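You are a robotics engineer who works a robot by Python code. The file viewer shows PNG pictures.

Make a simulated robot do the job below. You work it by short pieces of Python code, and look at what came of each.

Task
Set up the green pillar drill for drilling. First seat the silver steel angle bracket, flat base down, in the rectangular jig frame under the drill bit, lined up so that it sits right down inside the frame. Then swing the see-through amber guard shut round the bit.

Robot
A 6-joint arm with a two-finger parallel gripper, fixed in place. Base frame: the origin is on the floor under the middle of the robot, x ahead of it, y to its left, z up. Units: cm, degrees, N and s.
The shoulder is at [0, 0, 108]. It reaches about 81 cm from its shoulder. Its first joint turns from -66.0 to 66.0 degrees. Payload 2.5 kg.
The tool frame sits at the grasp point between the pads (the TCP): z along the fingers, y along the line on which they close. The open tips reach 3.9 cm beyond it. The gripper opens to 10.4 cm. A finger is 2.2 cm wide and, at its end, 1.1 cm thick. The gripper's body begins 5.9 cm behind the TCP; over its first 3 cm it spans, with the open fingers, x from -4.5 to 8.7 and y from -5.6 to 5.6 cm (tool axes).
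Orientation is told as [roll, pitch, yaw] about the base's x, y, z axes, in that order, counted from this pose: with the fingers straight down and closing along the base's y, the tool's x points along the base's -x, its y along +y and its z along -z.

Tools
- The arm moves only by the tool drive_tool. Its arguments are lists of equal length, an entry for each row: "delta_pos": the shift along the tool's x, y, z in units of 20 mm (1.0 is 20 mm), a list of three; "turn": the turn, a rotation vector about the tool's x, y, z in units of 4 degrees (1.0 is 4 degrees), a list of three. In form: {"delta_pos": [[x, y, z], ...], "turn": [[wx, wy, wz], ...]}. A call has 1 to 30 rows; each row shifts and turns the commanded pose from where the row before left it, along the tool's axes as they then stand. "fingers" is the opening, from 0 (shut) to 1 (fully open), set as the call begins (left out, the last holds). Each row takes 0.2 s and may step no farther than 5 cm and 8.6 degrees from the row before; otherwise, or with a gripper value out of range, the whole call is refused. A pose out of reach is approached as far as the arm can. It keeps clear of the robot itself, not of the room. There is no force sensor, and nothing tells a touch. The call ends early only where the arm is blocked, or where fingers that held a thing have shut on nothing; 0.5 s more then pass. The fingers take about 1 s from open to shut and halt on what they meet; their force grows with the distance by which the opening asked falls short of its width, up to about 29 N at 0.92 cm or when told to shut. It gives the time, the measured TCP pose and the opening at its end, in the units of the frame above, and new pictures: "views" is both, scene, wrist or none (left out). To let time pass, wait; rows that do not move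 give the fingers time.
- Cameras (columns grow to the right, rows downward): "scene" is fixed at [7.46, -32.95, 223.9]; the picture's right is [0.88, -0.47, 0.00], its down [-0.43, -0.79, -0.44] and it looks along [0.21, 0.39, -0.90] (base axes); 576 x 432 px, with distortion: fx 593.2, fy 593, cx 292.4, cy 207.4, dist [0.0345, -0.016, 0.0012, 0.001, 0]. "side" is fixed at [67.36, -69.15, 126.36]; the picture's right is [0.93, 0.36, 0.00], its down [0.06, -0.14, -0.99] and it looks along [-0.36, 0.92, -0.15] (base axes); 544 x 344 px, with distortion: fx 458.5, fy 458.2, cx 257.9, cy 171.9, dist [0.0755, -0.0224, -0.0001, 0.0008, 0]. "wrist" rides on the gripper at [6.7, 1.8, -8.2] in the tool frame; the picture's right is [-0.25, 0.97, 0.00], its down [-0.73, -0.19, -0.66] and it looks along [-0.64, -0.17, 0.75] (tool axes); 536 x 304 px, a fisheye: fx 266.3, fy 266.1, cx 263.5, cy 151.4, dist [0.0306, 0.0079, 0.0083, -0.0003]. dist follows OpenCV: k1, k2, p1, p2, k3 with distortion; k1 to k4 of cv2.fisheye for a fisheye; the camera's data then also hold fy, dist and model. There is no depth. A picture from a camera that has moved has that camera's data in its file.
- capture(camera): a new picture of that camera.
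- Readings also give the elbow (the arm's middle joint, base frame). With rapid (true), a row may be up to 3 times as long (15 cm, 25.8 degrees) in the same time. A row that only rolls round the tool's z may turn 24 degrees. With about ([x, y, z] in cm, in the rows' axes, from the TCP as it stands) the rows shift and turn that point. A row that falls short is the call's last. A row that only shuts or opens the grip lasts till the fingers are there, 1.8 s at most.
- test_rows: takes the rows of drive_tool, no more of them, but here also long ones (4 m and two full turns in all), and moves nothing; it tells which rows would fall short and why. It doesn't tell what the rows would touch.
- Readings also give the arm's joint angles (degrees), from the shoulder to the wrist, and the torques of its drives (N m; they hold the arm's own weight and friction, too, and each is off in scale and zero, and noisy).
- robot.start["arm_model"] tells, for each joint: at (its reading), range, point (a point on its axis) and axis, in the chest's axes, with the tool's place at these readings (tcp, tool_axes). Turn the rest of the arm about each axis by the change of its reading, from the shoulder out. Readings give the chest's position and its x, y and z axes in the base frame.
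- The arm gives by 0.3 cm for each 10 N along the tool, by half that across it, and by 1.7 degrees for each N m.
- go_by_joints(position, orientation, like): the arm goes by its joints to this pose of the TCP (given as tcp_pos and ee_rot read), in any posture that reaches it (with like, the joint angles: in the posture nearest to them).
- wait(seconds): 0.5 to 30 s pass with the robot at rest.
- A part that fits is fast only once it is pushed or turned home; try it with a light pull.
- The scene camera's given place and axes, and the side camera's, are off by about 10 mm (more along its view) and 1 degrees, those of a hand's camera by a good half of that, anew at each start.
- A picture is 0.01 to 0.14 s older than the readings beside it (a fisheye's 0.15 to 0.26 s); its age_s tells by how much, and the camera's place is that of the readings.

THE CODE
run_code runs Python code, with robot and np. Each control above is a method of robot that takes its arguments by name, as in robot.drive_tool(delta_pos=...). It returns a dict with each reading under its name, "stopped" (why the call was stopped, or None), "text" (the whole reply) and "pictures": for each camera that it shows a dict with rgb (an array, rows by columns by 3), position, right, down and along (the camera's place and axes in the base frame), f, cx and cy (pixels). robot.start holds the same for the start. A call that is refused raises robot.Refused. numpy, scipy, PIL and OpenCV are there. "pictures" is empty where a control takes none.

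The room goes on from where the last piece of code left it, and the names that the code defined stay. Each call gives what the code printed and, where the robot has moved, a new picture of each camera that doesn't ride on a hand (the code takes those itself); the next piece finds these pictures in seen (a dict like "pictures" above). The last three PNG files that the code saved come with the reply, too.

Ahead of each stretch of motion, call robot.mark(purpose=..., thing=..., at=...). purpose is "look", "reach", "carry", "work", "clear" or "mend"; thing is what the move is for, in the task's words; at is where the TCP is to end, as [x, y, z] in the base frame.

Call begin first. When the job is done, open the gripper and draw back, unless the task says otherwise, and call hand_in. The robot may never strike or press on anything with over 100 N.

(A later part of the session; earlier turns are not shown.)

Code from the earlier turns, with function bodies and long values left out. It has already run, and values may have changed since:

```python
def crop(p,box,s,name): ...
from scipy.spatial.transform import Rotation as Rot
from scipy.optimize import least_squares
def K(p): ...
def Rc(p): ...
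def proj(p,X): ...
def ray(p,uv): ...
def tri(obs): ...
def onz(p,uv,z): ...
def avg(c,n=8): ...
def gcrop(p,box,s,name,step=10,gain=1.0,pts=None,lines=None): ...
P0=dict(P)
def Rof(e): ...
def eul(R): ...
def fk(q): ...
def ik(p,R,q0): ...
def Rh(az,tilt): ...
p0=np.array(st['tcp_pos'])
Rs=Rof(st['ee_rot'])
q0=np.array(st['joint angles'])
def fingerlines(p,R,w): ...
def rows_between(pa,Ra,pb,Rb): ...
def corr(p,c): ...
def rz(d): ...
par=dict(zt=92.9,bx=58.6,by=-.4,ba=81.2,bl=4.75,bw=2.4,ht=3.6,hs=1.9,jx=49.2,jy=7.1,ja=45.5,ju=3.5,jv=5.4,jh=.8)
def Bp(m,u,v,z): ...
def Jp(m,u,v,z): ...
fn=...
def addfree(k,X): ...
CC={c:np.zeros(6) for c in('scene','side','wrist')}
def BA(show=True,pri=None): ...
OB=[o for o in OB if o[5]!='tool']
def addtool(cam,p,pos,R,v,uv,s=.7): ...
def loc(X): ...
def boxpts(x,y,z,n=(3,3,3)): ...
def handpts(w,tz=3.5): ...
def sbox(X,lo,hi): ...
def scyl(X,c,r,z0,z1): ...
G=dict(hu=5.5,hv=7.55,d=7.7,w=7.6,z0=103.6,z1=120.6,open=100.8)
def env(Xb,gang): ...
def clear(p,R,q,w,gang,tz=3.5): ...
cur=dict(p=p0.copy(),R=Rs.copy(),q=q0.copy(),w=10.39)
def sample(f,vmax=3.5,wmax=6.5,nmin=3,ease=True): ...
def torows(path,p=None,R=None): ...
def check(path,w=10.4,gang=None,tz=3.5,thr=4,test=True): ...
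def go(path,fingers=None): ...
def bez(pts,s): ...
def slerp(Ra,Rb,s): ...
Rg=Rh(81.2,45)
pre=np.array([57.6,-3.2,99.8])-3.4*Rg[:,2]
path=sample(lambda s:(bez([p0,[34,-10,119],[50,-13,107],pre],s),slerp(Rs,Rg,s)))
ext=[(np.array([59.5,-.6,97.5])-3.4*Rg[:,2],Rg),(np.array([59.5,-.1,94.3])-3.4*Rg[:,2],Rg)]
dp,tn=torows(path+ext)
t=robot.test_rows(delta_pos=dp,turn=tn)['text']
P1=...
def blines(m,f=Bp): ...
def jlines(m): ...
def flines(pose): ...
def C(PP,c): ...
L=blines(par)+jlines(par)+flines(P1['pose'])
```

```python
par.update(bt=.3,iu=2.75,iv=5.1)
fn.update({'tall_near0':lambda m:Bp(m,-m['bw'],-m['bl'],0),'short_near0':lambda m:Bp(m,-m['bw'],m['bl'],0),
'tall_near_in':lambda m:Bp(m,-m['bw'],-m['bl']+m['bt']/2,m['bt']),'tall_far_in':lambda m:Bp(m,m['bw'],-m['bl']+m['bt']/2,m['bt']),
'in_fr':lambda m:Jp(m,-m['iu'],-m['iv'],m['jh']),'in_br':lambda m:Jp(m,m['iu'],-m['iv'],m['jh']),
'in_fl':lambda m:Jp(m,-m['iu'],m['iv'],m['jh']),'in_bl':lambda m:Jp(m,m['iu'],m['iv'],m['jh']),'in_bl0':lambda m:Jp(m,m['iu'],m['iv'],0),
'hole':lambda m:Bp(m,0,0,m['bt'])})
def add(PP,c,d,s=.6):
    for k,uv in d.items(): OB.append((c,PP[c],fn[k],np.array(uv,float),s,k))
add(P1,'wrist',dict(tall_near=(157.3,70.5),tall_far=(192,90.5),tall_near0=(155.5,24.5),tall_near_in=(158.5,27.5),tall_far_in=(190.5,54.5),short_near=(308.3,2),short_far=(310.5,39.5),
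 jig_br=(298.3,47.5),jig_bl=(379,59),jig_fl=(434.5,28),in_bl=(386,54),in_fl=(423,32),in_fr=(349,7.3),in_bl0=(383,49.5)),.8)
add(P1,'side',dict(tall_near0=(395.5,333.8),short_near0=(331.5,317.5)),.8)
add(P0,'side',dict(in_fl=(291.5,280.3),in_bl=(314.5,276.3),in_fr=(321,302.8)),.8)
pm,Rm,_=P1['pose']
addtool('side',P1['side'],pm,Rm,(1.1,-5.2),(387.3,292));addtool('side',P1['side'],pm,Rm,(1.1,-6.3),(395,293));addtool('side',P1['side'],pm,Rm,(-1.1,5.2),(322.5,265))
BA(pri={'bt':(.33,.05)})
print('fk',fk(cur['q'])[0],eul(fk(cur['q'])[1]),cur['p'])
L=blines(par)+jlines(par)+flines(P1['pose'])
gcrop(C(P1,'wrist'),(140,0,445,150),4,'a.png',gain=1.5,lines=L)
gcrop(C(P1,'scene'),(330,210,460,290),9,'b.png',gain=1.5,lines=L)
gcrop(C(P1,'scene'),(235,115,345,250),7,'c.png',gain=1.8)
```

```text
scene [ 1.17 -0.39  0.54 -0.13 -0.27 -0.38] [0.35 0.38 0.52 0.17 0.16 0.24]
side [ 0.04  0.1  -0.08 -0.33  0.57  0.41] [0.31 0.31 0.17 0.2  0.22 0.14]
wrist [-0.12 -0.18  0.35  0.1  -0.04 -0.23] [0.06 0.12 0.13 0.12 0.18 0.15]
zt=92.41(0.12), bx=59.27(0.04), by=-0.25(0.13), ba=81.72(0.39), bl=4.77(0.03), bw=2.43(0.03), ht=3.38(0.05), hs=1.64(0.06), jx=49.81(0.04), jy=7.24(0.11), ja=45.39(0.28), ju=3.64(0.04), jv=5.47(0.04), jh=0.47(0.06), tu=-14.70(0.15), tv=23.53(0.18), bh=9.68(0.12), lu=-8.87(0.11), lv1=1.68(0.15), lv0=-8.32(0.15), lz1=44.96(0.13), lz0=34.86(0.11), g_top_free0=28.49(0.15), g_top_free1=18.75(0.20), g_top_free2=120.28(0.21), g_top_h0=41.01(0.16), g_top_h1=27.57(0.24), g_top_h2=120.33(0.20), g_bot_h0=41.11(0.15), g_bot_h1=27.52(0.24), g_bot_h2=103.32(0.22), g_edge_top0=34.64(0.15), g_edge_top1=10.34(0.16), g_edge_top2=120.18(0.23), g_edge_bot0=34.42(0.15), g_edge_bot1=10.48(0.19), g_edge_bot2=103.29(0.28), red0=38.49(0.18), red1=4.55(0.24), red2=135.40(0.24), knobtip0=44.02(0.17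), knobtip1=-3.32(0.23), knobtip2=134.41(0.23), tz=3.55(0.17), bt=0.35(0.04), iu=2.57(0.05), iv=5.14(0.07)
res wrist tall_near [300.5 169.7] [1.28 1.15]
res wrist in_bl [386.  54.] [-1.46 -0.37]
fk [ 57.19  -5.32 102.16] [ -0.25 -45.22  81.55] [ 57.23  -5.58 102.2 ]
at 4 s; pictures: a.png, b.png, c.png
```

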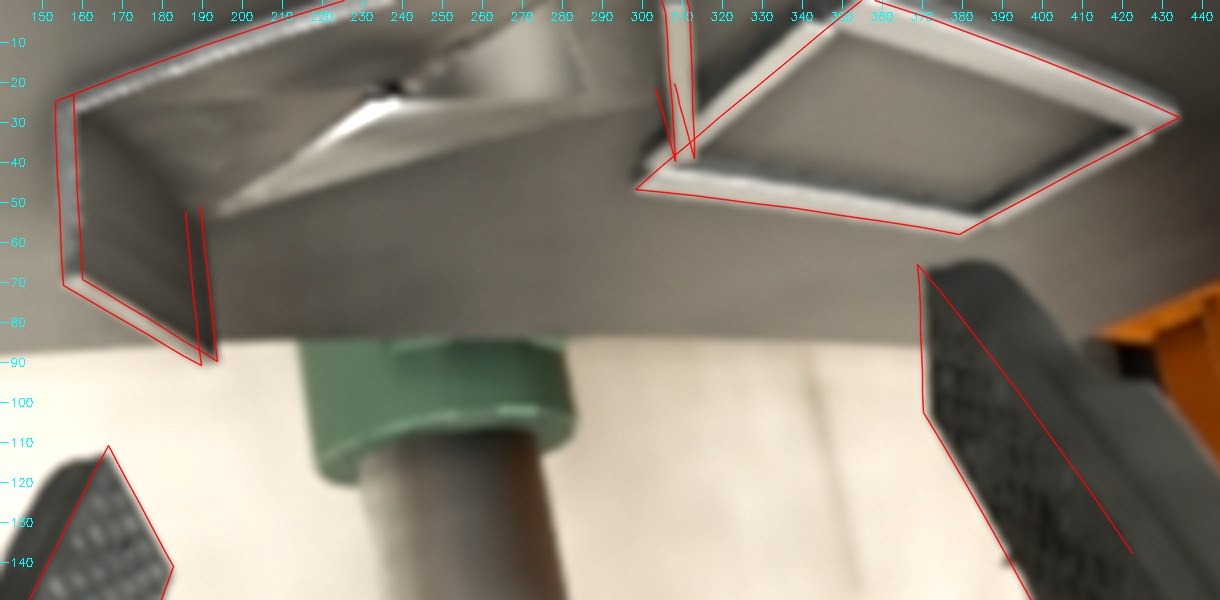

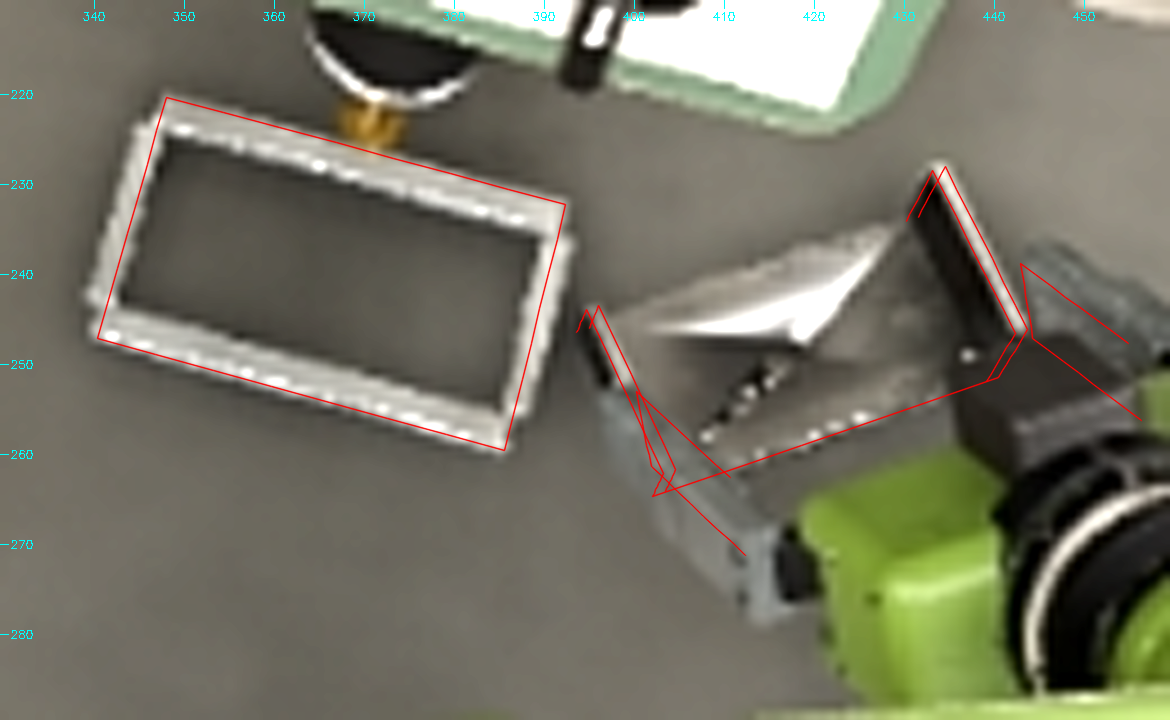

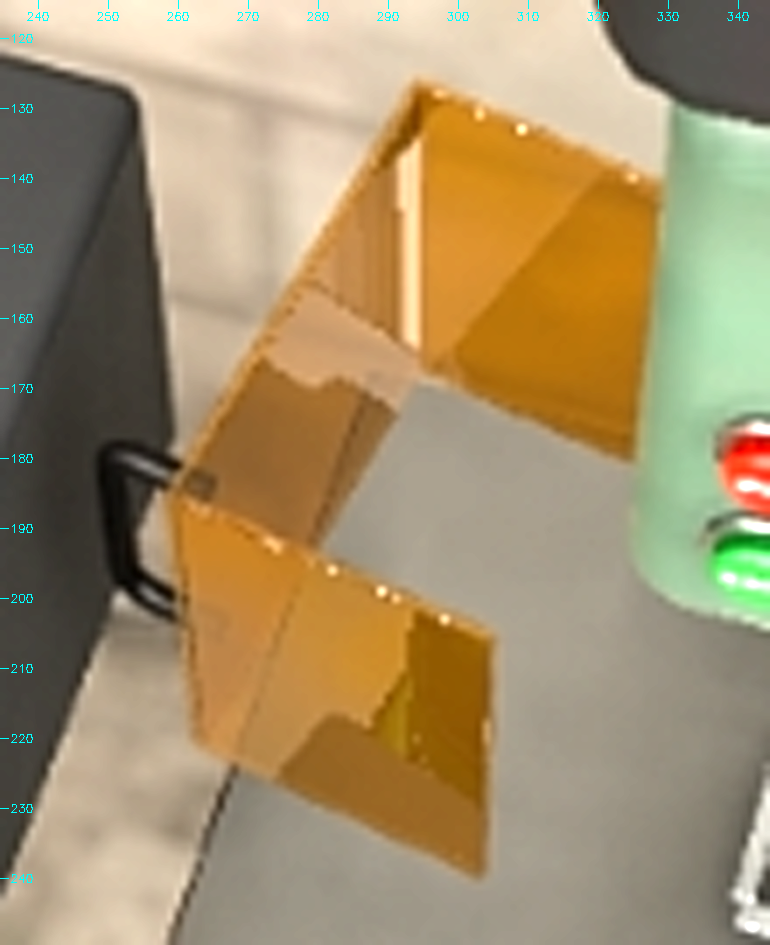

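```python
def gpose(m,u,v,z,f=Bp,az='ba'):
    R=Rh(m[az],45);return f(m,u,v,z)-R@np.array([1.1,0,m['tz']]),R
pb,Rb=gpose(par,-.8,0,4.1);pa,Ra=cur['p'],cur['R']
path=sample(lambda s:(bez([pa,(pa+pb)/2+[.3,.3,.5],pb],s),slerp(Ra,Rb,s)),vmax=2.)
check(path,test=False)
robot.mark(purpose='reach',thing='silver steel angle bracket',at=pb.tolist())
go(path)
P2={c:avg(c) for c in CC};P2['pose']=(cur['pm'],cur['Rm'],cur['w'])
print('fk',fk(cur['q'])[0],eul(fk(cur['q'])[1]),cur['p'])
L=blines(par)+jlines(par)+flines(P2['pose'])
gcrop(C(P2,'wrist'),(140,20,270,160),8,'a.png',gain=1.5,lines=L)
gcrop(C(P2,'wrist'),(320,0,480,120),8,'b.png',gain=1.5,lines=L)
gcrop(C(P2,'side'),(285,245,425,344),9,'c.png',gain=1.8,lines=L)
```

```text
0 [ 57.47  -5.22 102.04] [  20   67    0   31    8  112 -140] 0.0 {}
1 [ 57.91  -4.52 101.63] [  19   69    0   29    8  112 -139] 0.0 {}
2 [ 58.48  -3.57 100.82] [  18   70    0   27    8  111 -138] 0.0 {}
3 [ 58.78  -3.01 100.15] [  17   71    0   26    9  110 -138] 0.0 {}
4 [58.91 -2.76 99.79] [  17   72    0   26    9  110 -137] 0.0 {}
clock: 5.0
tcp_pos: [58.62, -2.55, 99.81]
ee_rot: [-0.2, -45.2, 81.9]
width: 10.39
joint angles: [16.9, 70.9, 0.0, 28.6, 9.7, 108.6, -137.8]
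joint torques: [0.12, -14.34, 0.08, -5.01, 0.84, 0.55, 0.04]
elbow: [30.7, -9.17, 116.34]
joints allow a turn about the tool's z of: [310.0, -30.0]
chest position: [0.04, 0.03, 108.04]
chest axes: [[1.0, 0.0, 0.0], [0.0, 1.0, 0.0], [0.0, 0.0, 1.0]]
stopped None err [-0.29  0.21  0.02] [ 0.18 -0.17  0.04]
fk [58.77 -2.53 99.8 ] [ -0.16 -45.19  81.98] [58.91 -2.76 99.79]
at 5 s; pictures: scene, side, a.png, b.png, c.png
```

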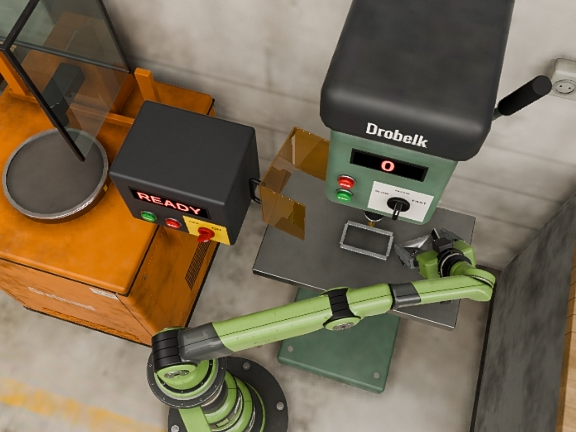

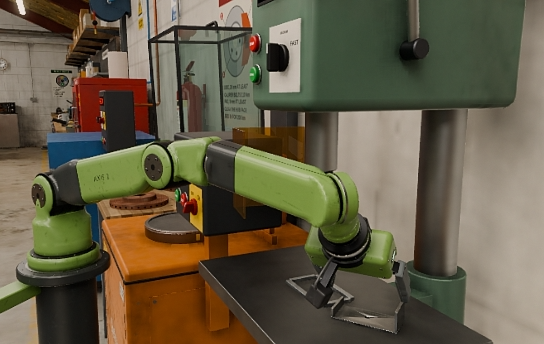

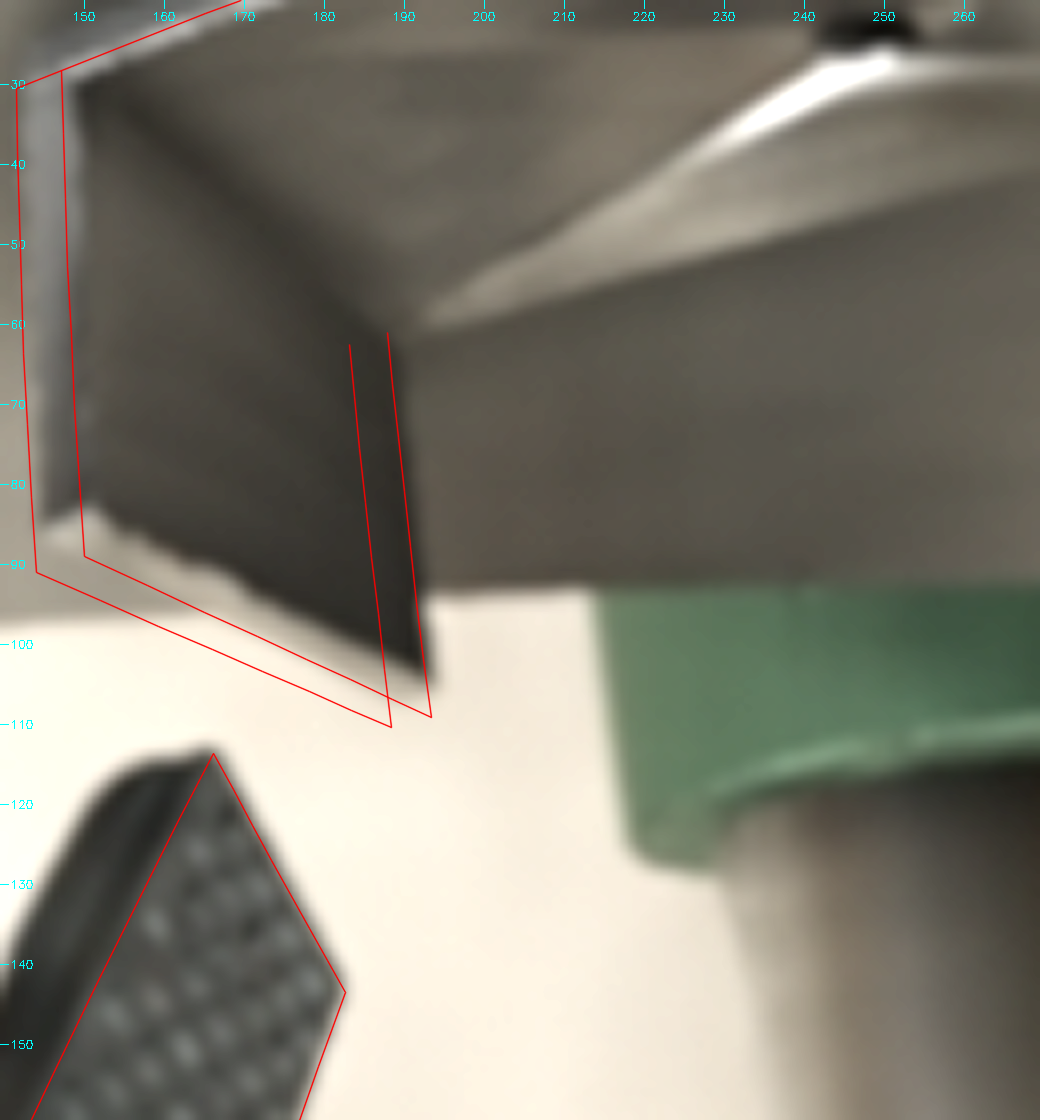

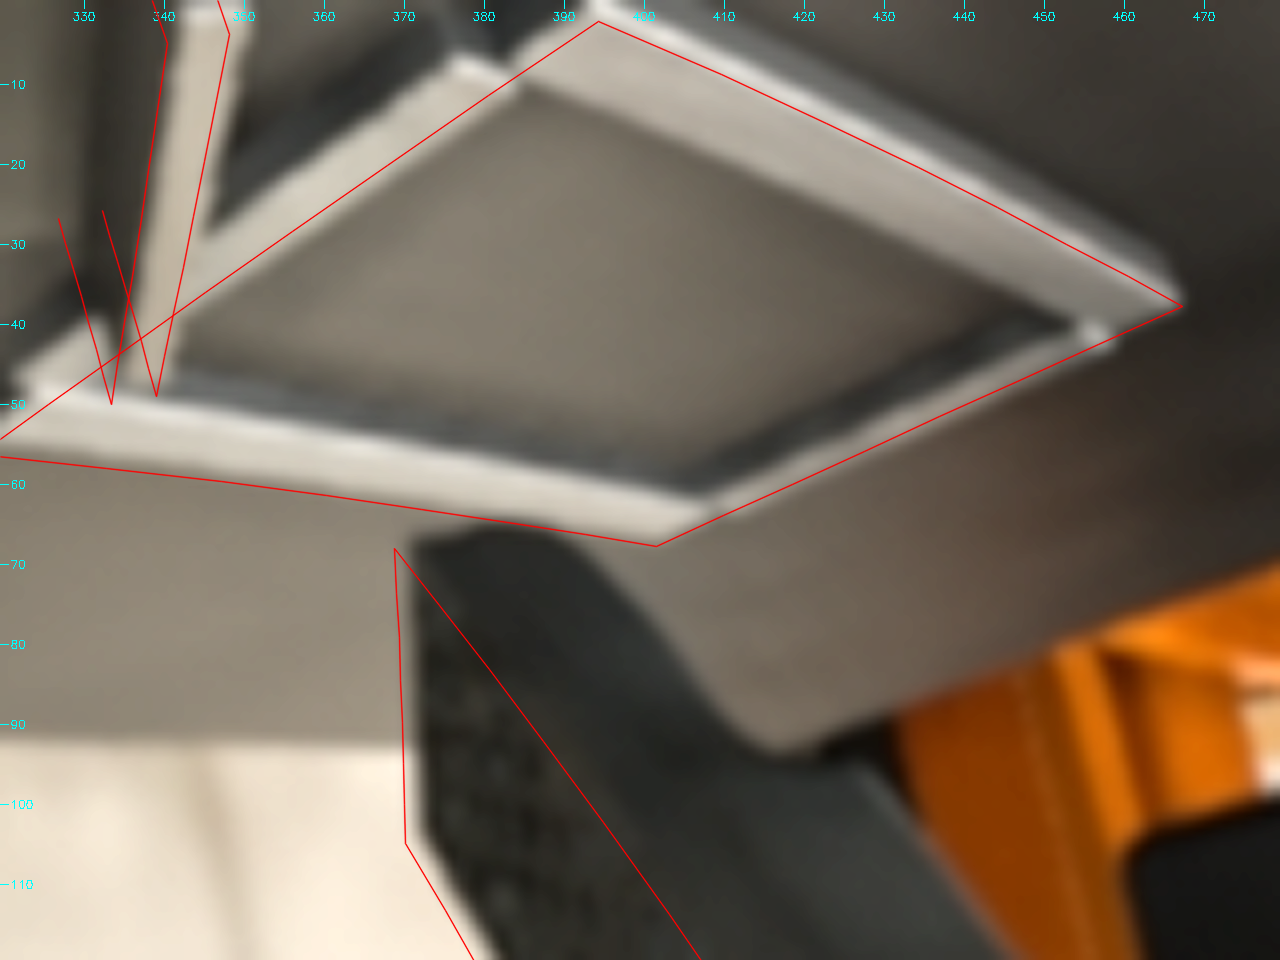

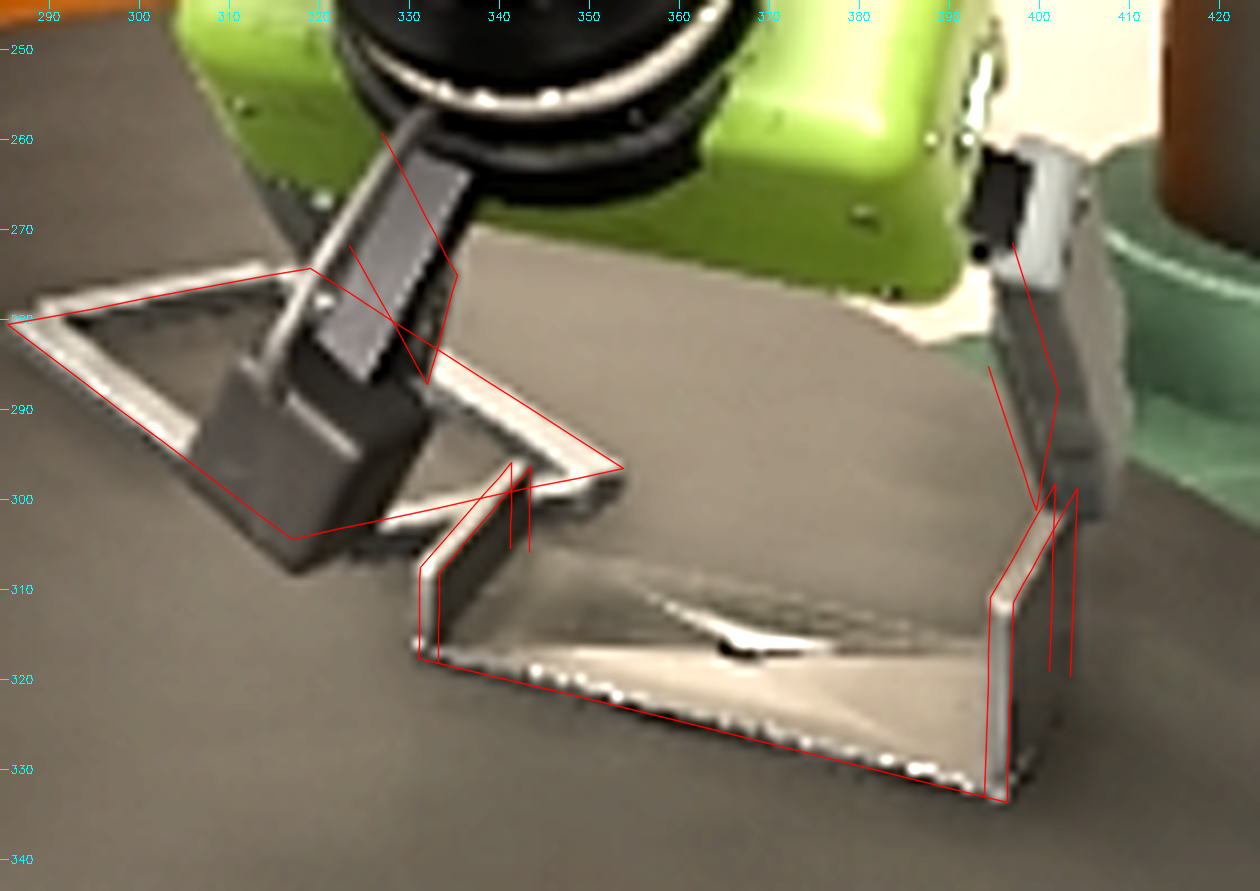

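```python
P0['pose']=(p0,Rs,10.39)
VW=[P0,P1,P2]
mts=[( v['pose'][1].T@(v['wrist']['position']-v['pose'][0]),Rc(v['wrist'])@v['pose'][1]) for v in VW]
for a,b in mts: print(a,b.ravel())
MP=np.array([6.72,1.76,-8.2]);MR=Rot.from_matrix([b for a,b in mts]).mean().as_matrix()
def vpose(m,i):
    p,R,w=VW[i]['pose'];d=np.array([m.get(f'n{i}_{j}',0) for j in range(6)])
    return p+d[:3],Rot.from_rotvec(np.radians(d[3:])).as_matrix()@R,w
def cam(m,i,c,cc=None):
    q=dict(VW[i][c]);cc=CC[c] if cc is None else cc
    if c=='wrist':
        p,R,_=vpose(m,i);q['position']=p+R@MP;q['right'],q['down'],q['along']=MR@R.T
    return corr(q,cc)
OB2=[]
for c,p,g,uv,s,k in OB:
    if k=='tool': continue
    i=[j for j,v in enumerate(VW) if v[c] is p][0];OB2.append((c,i,g,uv,s,k))
def add(i,c,d,s=.6):
    for k,uv in d.items(): OB2.append((c,i,fn[k],np.array(uv,float),s,k))
def addtool(c,i,v,uv,s=.7):
    def g(m):
        p,R,_=vpose(m,i);return p+R@np.array([v[0]*m['fw'],v[1],m['tz']])
    OB2.append((c,i,g,np.array(uv,float),s,'tool'))
par['fw']=1.07
addtool('wrist',2,(1,5.2),(370,66.3),.6);addtool('wrist',2,(-1,5.2),(371.3,104.5),.6)
addtool('wrist',2,(1,-5.2),(166.3,112),.6);addtool('wrist',2,(-1,-5.2),(183.2,142.5),.6)
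addtool('side',0,(1,5.2),(192.3,108.3));addtool('side',0,(-1,-5.2),(170.3,109.8));addtool('side',0,(1,-6.3),(154.7,109.8))
addtool('scene',0,(1,-6.3),(326.5,299),1);addtool('scene',0,(-1,-6.3),(337.3,293.5),1)
addtool('side',1,(1,-5.2),(387.3,292));addtool('side',1,(1,-6.3),(395,293));addtool('side',1,(-1,5.2),(322.5,265))
addtool('side',2,(1,-6.3),(407,302.5));addtool('side',2,(-1,5.2),(335.8,274.5))
add(2,'wrist',dict(tall_near=(147.5,85.3),tall_far=(191.7,106.5),tall_near_in=(148.5,31),tall_far_in=(190,61.5),short_near=(346.3,2.5),short_far=(337.8,48),
 jig_bl=(402.5,67),jig_fl=(467.5,37.3),in_bl=(409,62.3),in_fl=(454,39.8),in_fr=(385.3,9.7),in_bl0=(405.5,57)),.8)
def BA(pri={},keys=None):
    for i in range(len(VW)):
        for j in range(6): par.setdefault(f'n{i}_{j}',0.)
    pri={'bt':(.33,.05),'fw':(1.1,.05),**pri,**{f'n{i}_{j}':(0,.08 if j<3 else .12) for i in range(len(VW)) for j in range(6)}}
    ks=list(par);cs=list(CC)
    x0=np.r_[np.concatenate([CC[c] for c in cs]),[par[k] for k in ks]]
    sg=np.array([.6,.6,1.,.6,.6,.6]);gr={}
    for o in OB2: gr.setdefault((o[0],o[1]),[]).append(o)
    def f(x):
        m=dict(zip(ks,x[18:]));r=[]
        for (c,i),os in gr.items():
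            j=cs.index(c);p=cam(m,i,c,x[6*j:6*j+6])
            r.append(((proj(p,[o[2](m) for o in os])-np.array([o[3] for o in os]))/np.array([o[4] for o in os])[:,None]).ravel())
        return np.r_[np.concatenate(r),x[:6]/sg,x[6:12]/sg,x[12:18]/(sg*.6),[(m[k]-v)/s for k,(v,s) in pri.items()]]
    s=least_squares(f,x0,loss='soft_l1',f_scale=2,max_nfev=25)
    sd=np.sqrt(np.diag(np.linalg.pinv(s.jac.T@s.jac)))
    for i,c in enumerate(cs): CC[c]=s.x[6*i:6*i+6];print(c,CC[c],sd[6*i:6*i+6])
    par.update(zip(ks,s.x[18:]))
    print(', '.join(f'{k}={par[k]:.2f}({d:.2f})' for k,d in zip(ks,sd[18:]) if k[0] not in 'gnrkl'))
    for i,o in enumerate([o for os in gr.values() for o in os]):
        e=s.fun[2*i:2*i+2]
        if np.abs(e).max()>1.8: print('res',o[0],o[1],o[5],o[3],e*o[4])
BA()
def inB(X,m=par): return (X-Bp(m,0,0,0))@rz(m['ba'])
p,R,w=vpose(par,2);print(p,eul(R))
for s in(-1,1): print('corner',inB(p+R@np.array([1.1,s*5.2,par['tz']])),'half length',par['bl']+par['bt']/2)
L=blines(par)+jlines(par)+flines(vpose(par,2))
gcrop(cam(par,2,'wrist'),(130,0,480,160),4,'a.png',gain=1.5,lines=L)
```

```text
[ 6.8   1.65 -8.22] [-0.25  0.97 -0.   -0.73 -0.19 -0.66 -0.64 -0.17  0.75]
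[ 6.72  1.68 -8.25] [-0.25  0.97  0.   -0.73 -0.19 -0.66 -0.64 -0.17  0.75]
[ 6.81  1.74 -8.16] [-0.25  0.97  0.   -0.73 -0.19 -0.66 -0.64 -0.17  0.75]
scene [ 1.12 -0.35  0.53 -0.12 -0.26 -0.4 ] [0.38 0.39 0.57 0.17 0.17 0.24]
side [-0.03  0.01 -0.13 -0.44  0.61  0.39] [0.31 0.31 0.23 0.2  0.22 0.14]
wrist [-0.23 -0.23  0.37  0.11  0.01 -0.29] [0.05 0.14 0.15 0.15 0.19 0.12]
zt=92.27(0.17), bx=59.28(0.07), by=-0.22(0.14), ba=81.95(0.34), bl=4.78(0.03), bw=2.42(0.03), ht=3.38(0.04), hs=1.73(0.05), jx=49.82(0.07), jy=7.26(0.13), ja=45.37(0.27), ju=3.64(0.03), jv=5.48(0.04), jh=0.51(0.05), tu=-14.69(0.15), tv=23.57(0.18), bh=9.73(0.11), tz=3.57(0.20), bt=0.36(0.04), iu=2.58(0.04), iv=5.11(0.06), fw=1.08(0.02)
res wrist 0 tall_near [300.5 169.7] [1.25 1.03]
res wrist 1 in_bl [386.  54.] [-1.7  -0.37]
[58.66 -2.55 99.83] [ -0.25 -45.21  81.95]
corner [-0.65 -4.92  4.28] half length 4.959124757803565
corner [-0.62  5.48  4.25] half length 4.959124757803565
at 5 s; pictures: a.png
```

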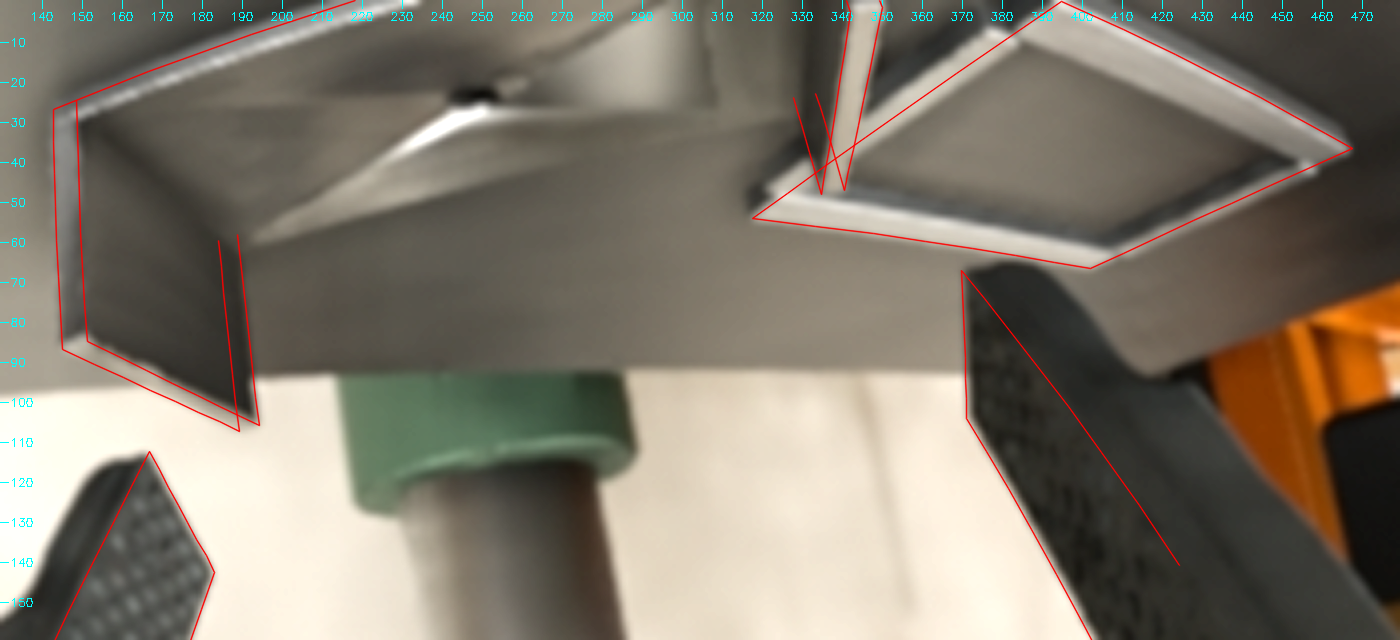

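```python
cur['p'],cur['R'],_=vpose(par,2)
Rb=cur['R'].copy()
def gp(u,v,z): return Bp(par,u,v,z)-Rb@np.array([1.1,0,par['tz']]),Rb
fk0=fk(cur['q'])[0];pe0=cur['p'].copy()
path=[gp(-.55,.08,4.05),gp(-.45,0,3.6)]
rest=[gp(-.35,0,3.0),gp(-.2,0,2.0),gp(-.08,0,1.2),gp(0,0,.75)]
dp,tn=torows(path+rest);print(robot.test_rows(delta_pos=dp,turn=tn)['text'])
robot.mark(purpose='reach',thing='silver steel angle bracket',at=rest[-1][0].tolist())
go(path)
def snap():
    v={c:avg(c,6) for c in CC};v['pose']=(cur['pm'],cur['Rm'],cur['w']);v['q']=cur['q'].copy();VW.append(v);return len(VW)-1
i=snap()
est=pe0+fk(cur['q'])[0]-fk0
print('fk est',inB(est+Rb@np.array([1.1,0,par['tz']])),'meas',inB(cur['pm']+cur['Rm']@np.array([1.1,0,par['tz']])))
L=blines(par)+jlines(par)+flines(vpose(par,i))
gcrop(cam(par,i,'wrist'),(130,20,260,160),8,'a.png',gain=1.5,lines=L)
gcrop(cam(par,i,'wrist'),(310,0,480,120),8,'b.png',gain=1.5,lines=L)
```

```text
every row is in reach
clock: 5.9
tcp_pos: [59.11, -2.48, 99.11]
ee_rot: [-0.2, -45.2, 81.9]
width: 10.39
joint angles: [16.8, 73.0, 0.0, 25.6, 9.4, 109.3, -137.4]
joint torques: [0.06, -14.54, 0.07, -5.15, 0.83, 0.64, 0.06]
elbow: [30.96, -9.18, 115.12]
joints allow a turn about the tool's z of: [310.0, -30.0]
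chest position: [0.04, 0.03, 108.04]
chest axes: [[1.0, 0.0, 0.0], [0.0, 1.0, 0.0], [0.0, 0.0, 1.0]]
stopped None err [ 0.15 -0.07 -0.05] [-0.    0.04 -0.01]
fk est [-0.57 -0.07  3.52] meas [-0.5  -0.16  3.55]
at 6 s; pictures: scene, side, a.png, b.png
```

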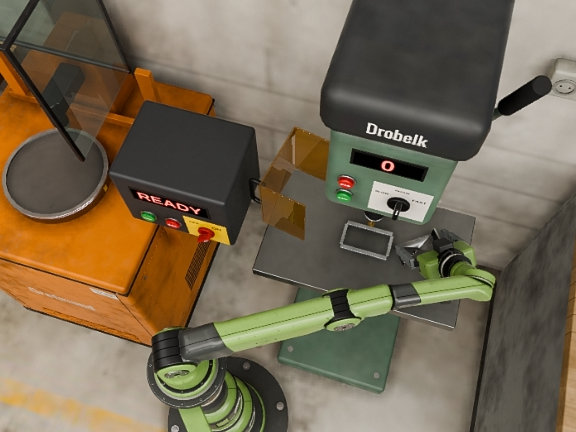

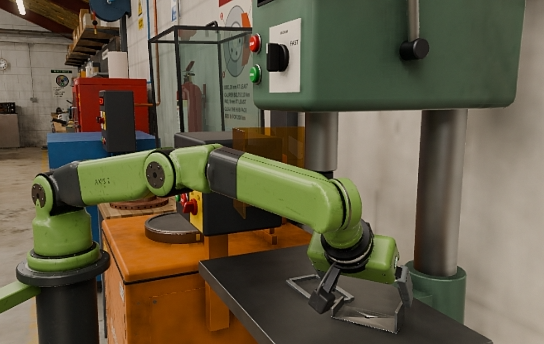

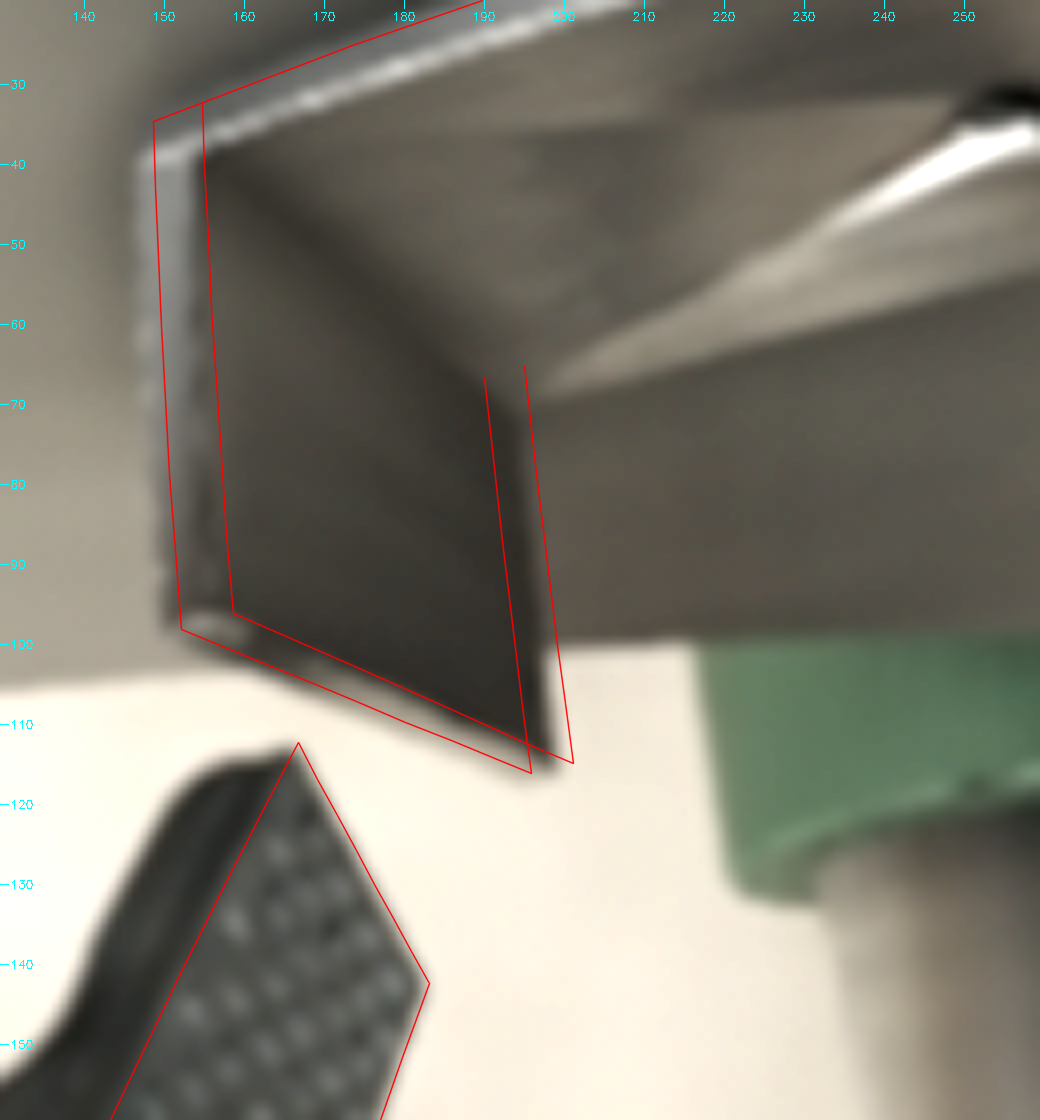

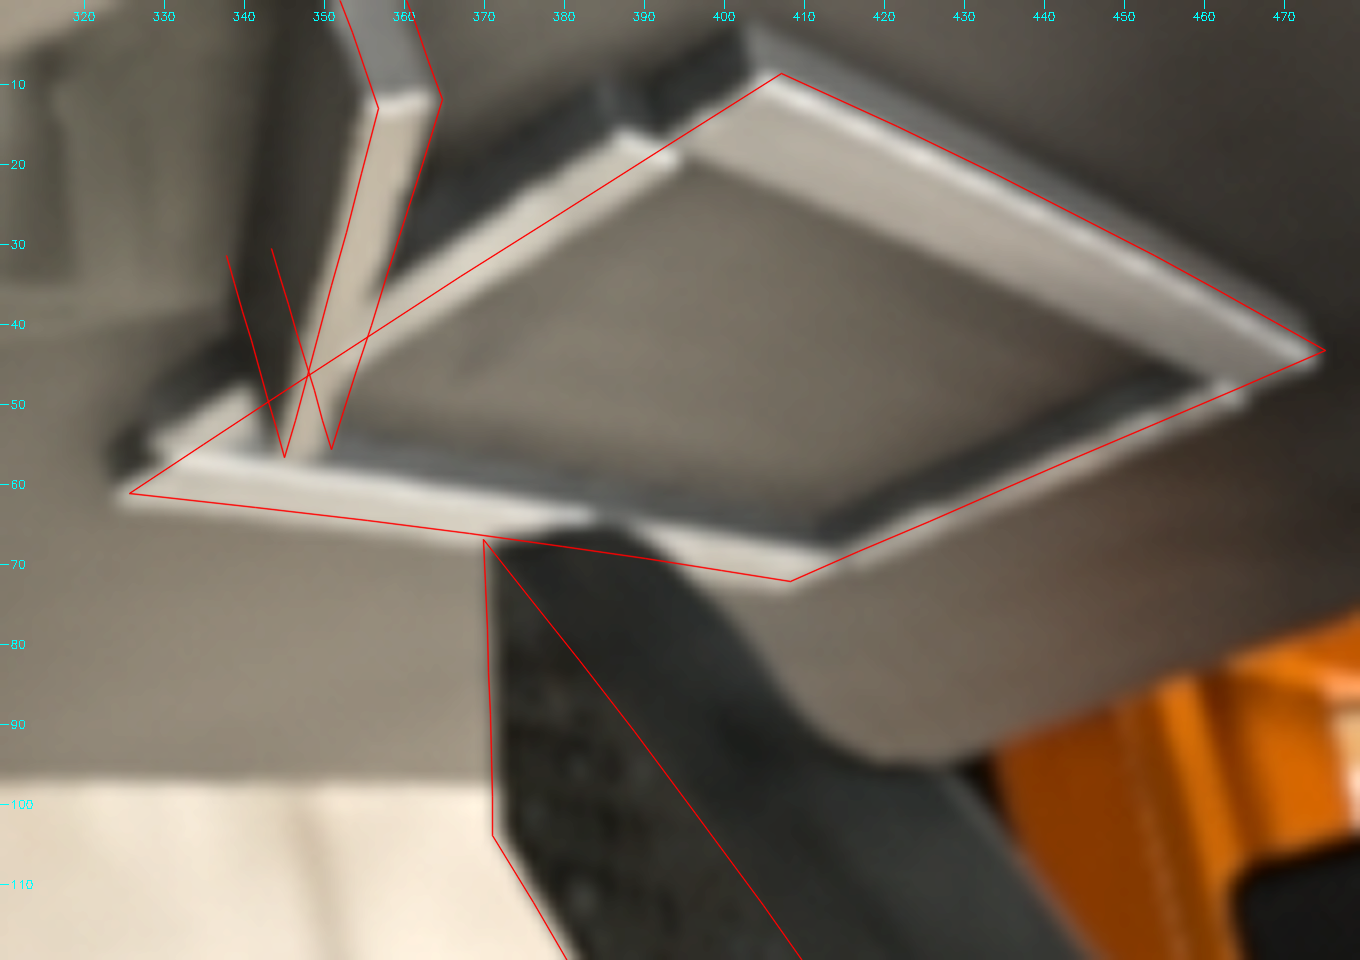

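```python
add(3,'wrist',dict(tall_near=(153.3,97.5),tall_far=(196.5,115.7),tall_near_in=(153.3,39),tall_far_in=(194.5,70.5),short_near=(359.3,12.3),short_far=(346.8,57),
 jig_bl=(408.5,73.3),jig_fl=(474.5,44.3),jig_br=(323.5,62.3),jig_fr=(405.5,8.3),in_bl=(415,68.5),in_fl=(461,47),in_fr=(395,18.7),in_bl0=(411.5,63)),.8)
go(rest)
i=snap()
est=pe0+fk(cur['q'])[0]-fk0
print('fk est',inB(est+Rb@np.array([1.1,0,par['tz']])),'meas',inB(cur['pm']+cur['Rm']@np.array([1.1,0,par['tz']])))
VW[i]['pose']=(est,cur['Rm'],cur['w'])
L=blines(par)+jlines(par)+flines(vpose(par,i))
gcrop(cam(par,i,'wrist'),(110,0,536,200),3,'a.png',gain=1.6,lines=L,step=20)
gcrop(cam(par,i,'side'),(285,245,425,344),8,'b.png',gain=1.8,lines=L)
```

```text
clock: 7.1
tcp_pos: [59.18, -2.06, 96.22]
ee_rot: [-0.2, -45.2, 81.9]
width: 10.39
joint angles: [16.4, 74.3, 0.0, 28.8, 11.9, 104.6, -137.9]
joint torques: [0.15, -15.28, 0.1, -4.39, 0.88, 0.52, -0.04]
elbow: [30.99, -9.05, 114.05]
joints allow a turn about the tool's z of: [310.0, -30.0]
chest position: [0.04, 0.03, 108.04]
chest axes: [[1.0, 0.0, 0.0], [0.0, 1.0, 0.0], [0.0, 0.0, 1.0]]
stopped None err [ 0.16 -0.1  -0.09] [-0.    0.04 -0.01]
fk est [-0.14 -0.06  0.68] meas [-0.08 -0.17  0.66]
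at 7 s; pictures: scene, side, a.png, b.png
```

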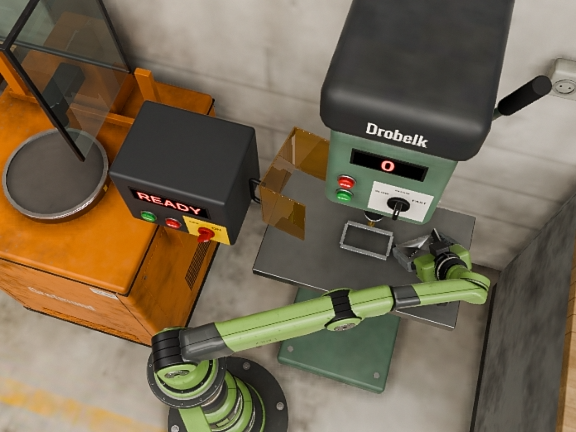

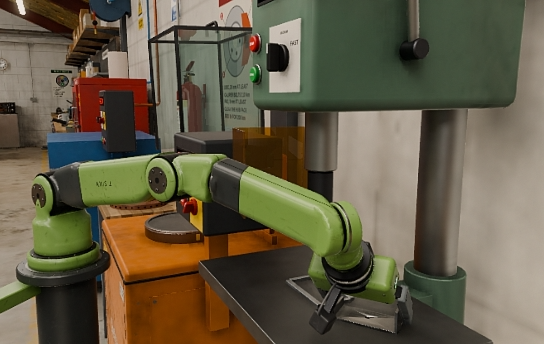

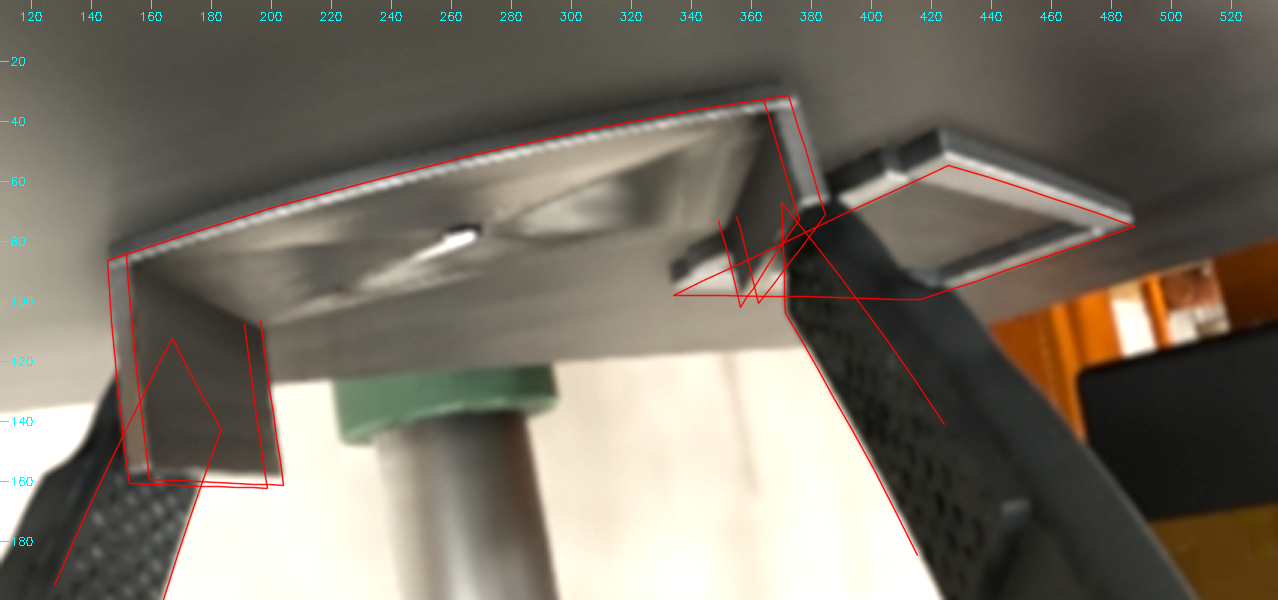

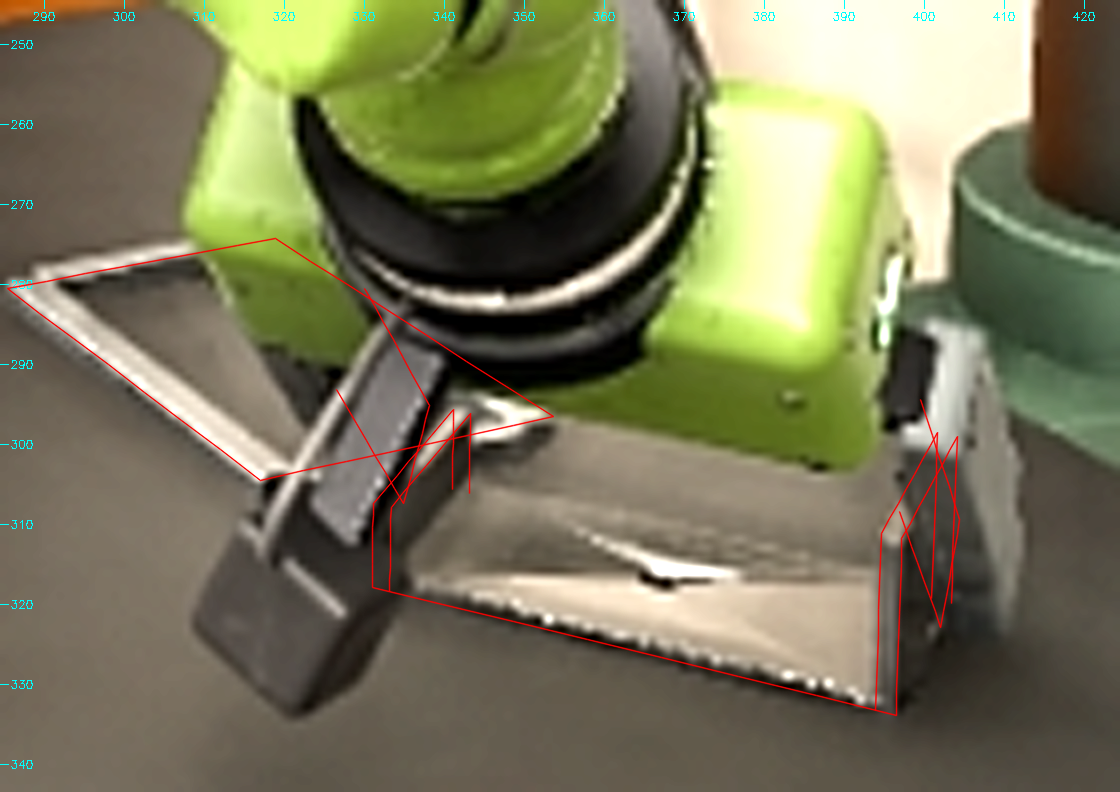

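```python
gcrop(cam(par,4,'wrist'),(135,65,225,175),9,'a.png',gain=1.6)
gcrop(cam(par,4,'wrist'),(325,15,495,115),8,'b.png',gain=1.6)
```

```text
at 7 s; pictures: a.png, b.png
```

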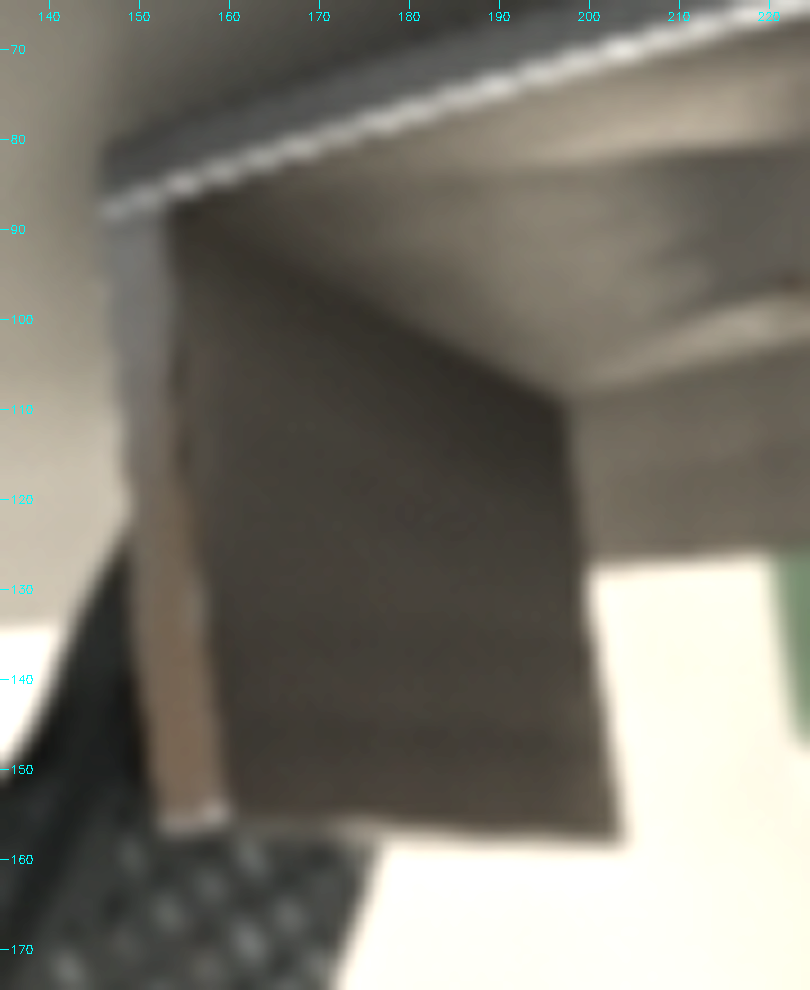

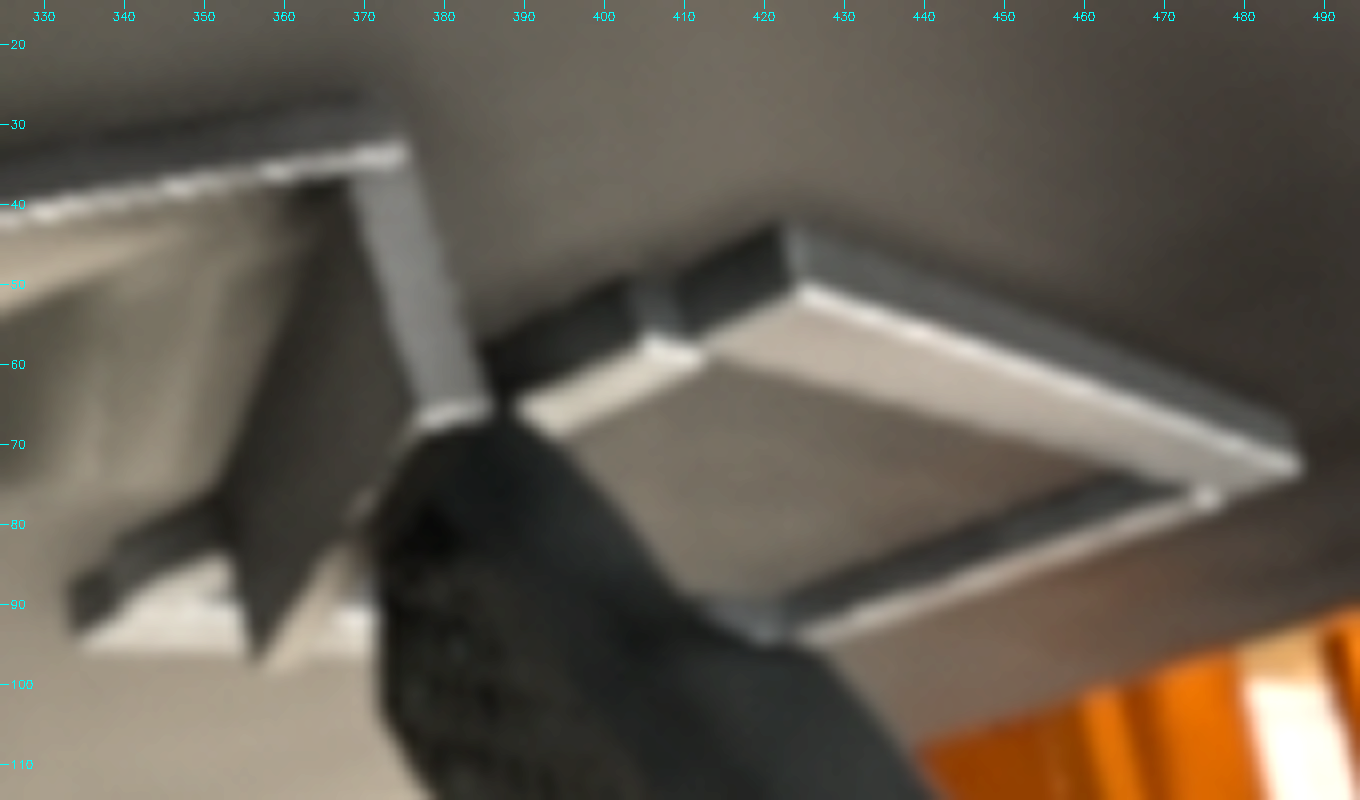

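```python
fn.update({'short_near_in':lambda m:Bp(m,-m['bw'],m['bl']-m['bt']/2,m['bt']),'jig_fr0':lambda m:Jp(m,-m['ju'],-m['jv'],0),'jig_fl0':lambda m:Jp(m,-m['ju'],m['jv'],0)})
add(4,'wrist',dict(tall_near=(156.2,156),tall_far=(201.5,159.3),tall_near_in=(152.7,86.7),tall_far_in=(197.3,109.7),tall_near0=(149,79.7),short_near=(381.5,66.3),short_far=(359.7,98),short_near0=(369,26.5),short_near_in=(367.3,35.5),
 jig_fl=(487.5,73),jig_br=(333.5,96),jig_fr=(424.7,51),jig_fr0=(422.3,42),jig_fl0=(485.3,66.5),in_bl=(423.5,93.7),in_fl=(473.5,75.7),in_fr=(413,59),in_bl0=(422,88.5)),.7)
VW[3]['pose']=(pe0+fk(VW[3]['q'])[0]-fk0,)+VW[3]['pose'][1:]
BA()
p,R,w=vpose(par,4);print(p,eul(R))
for s in(-1,1): print('corner',inB(p+R@np.array([1.1,s*5.2,par['tz']])),'half length',par['bl']+par['bt']/2)
print({k:round(v,2) for k,v in par.items() if k[0]=='n'})
```

```text
scene [ 1.19 -0.37  0.51 -0.14 -0.3  -0.38] [0.38 0.38 0.56 0.17 0.17 0.23]
side [-0.06  0.01 -0.14 -0.48  0.64  0.44] [0.31 0.3  0.21 0.19 0.22 0.13]
wrist [-0.24 -0.22  0.41  0.25  0.02 -0.26] [0.05 0.13 0.15 0.12 0.18 0.1 ]
zt=92.17(0.15), bx=59.25(0.05), by=-0.23(0.14), ba=81.82(0.26), bl=4.79(0.02), bw=2.43(0.02), ht=3.41(0.03), hs=1.75(0.03), jx=49.80(0.05), jy=7.29(0.13), ja=45.38(0.23), ju=3.64(0.02), jv=5.52(0.04), jh=0.51(0.03), tu=-14.70(0.15), tv=23.58(0.18), bh=9.74(0.11), tz=3.61(0.20), bt=0.38(0.02), iu=2.58(0.03), iv=5.09(0.05), fw=1.08(0.02)
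res wrist 0 tall_near [300.5 169.7] [1.14 1.14]
res wrist 1 in_bl [386.  54.] [-1.85 -0.33]
[59.12 -2.11 96.36] [ -0.13 -45.18  81.93]
corner [-0.09 -5.34  0.87] half length 4.974839070802676
corner [-0.09  5.06  0.86] half length 4.974839070802676
{'n0_0': np.float64(-0.04), 'n0_1': np.float64(-0.0), 'n0_2': np.float64(-0.02), 'n0_3': np.float64(0.01), 'n0_4': np.float64(-0.07), 'n0_5': np.float64(0.04), 'n1_0': np.float64(-0.03), 'n1_1': np.float64(-0.02), 'n1_2': np.float64(-0.03), 'n1_3': np.float64(-0.05), 'n1_4': np.float64(0.09), 'n1_5': np.float64(-0.12), 'n2_0': np.float64(0.01), 'n2_1': np.float64(-0.03), 'n2_2': np.float64(-0.02), 'n2_3': np.float64(0.01), 'n2_4': np.float64(-0.04), 'n2_5': np.float64(-0.02), 'n3_0': np.float64(-0.01), 'n3_1': np.float64(0.06), 'n3_2': np.float64(-0.02), 'n3_3': np.float64(-0.04), 'n3_4': np.float64(-0.02), 'n3_5': np.float64(-0.01), 'n4_0': np.float64(0.06), 'n4_1': np.float64(-0.0), 'n4_2': np.float64(0.12), 'n4_3': np.float64(-0.01), 'n4_4': np.float64(0.05), 'n4_5': np.float64(0.08)}
at 7 s; pictures: none, as the robot has not moved
```

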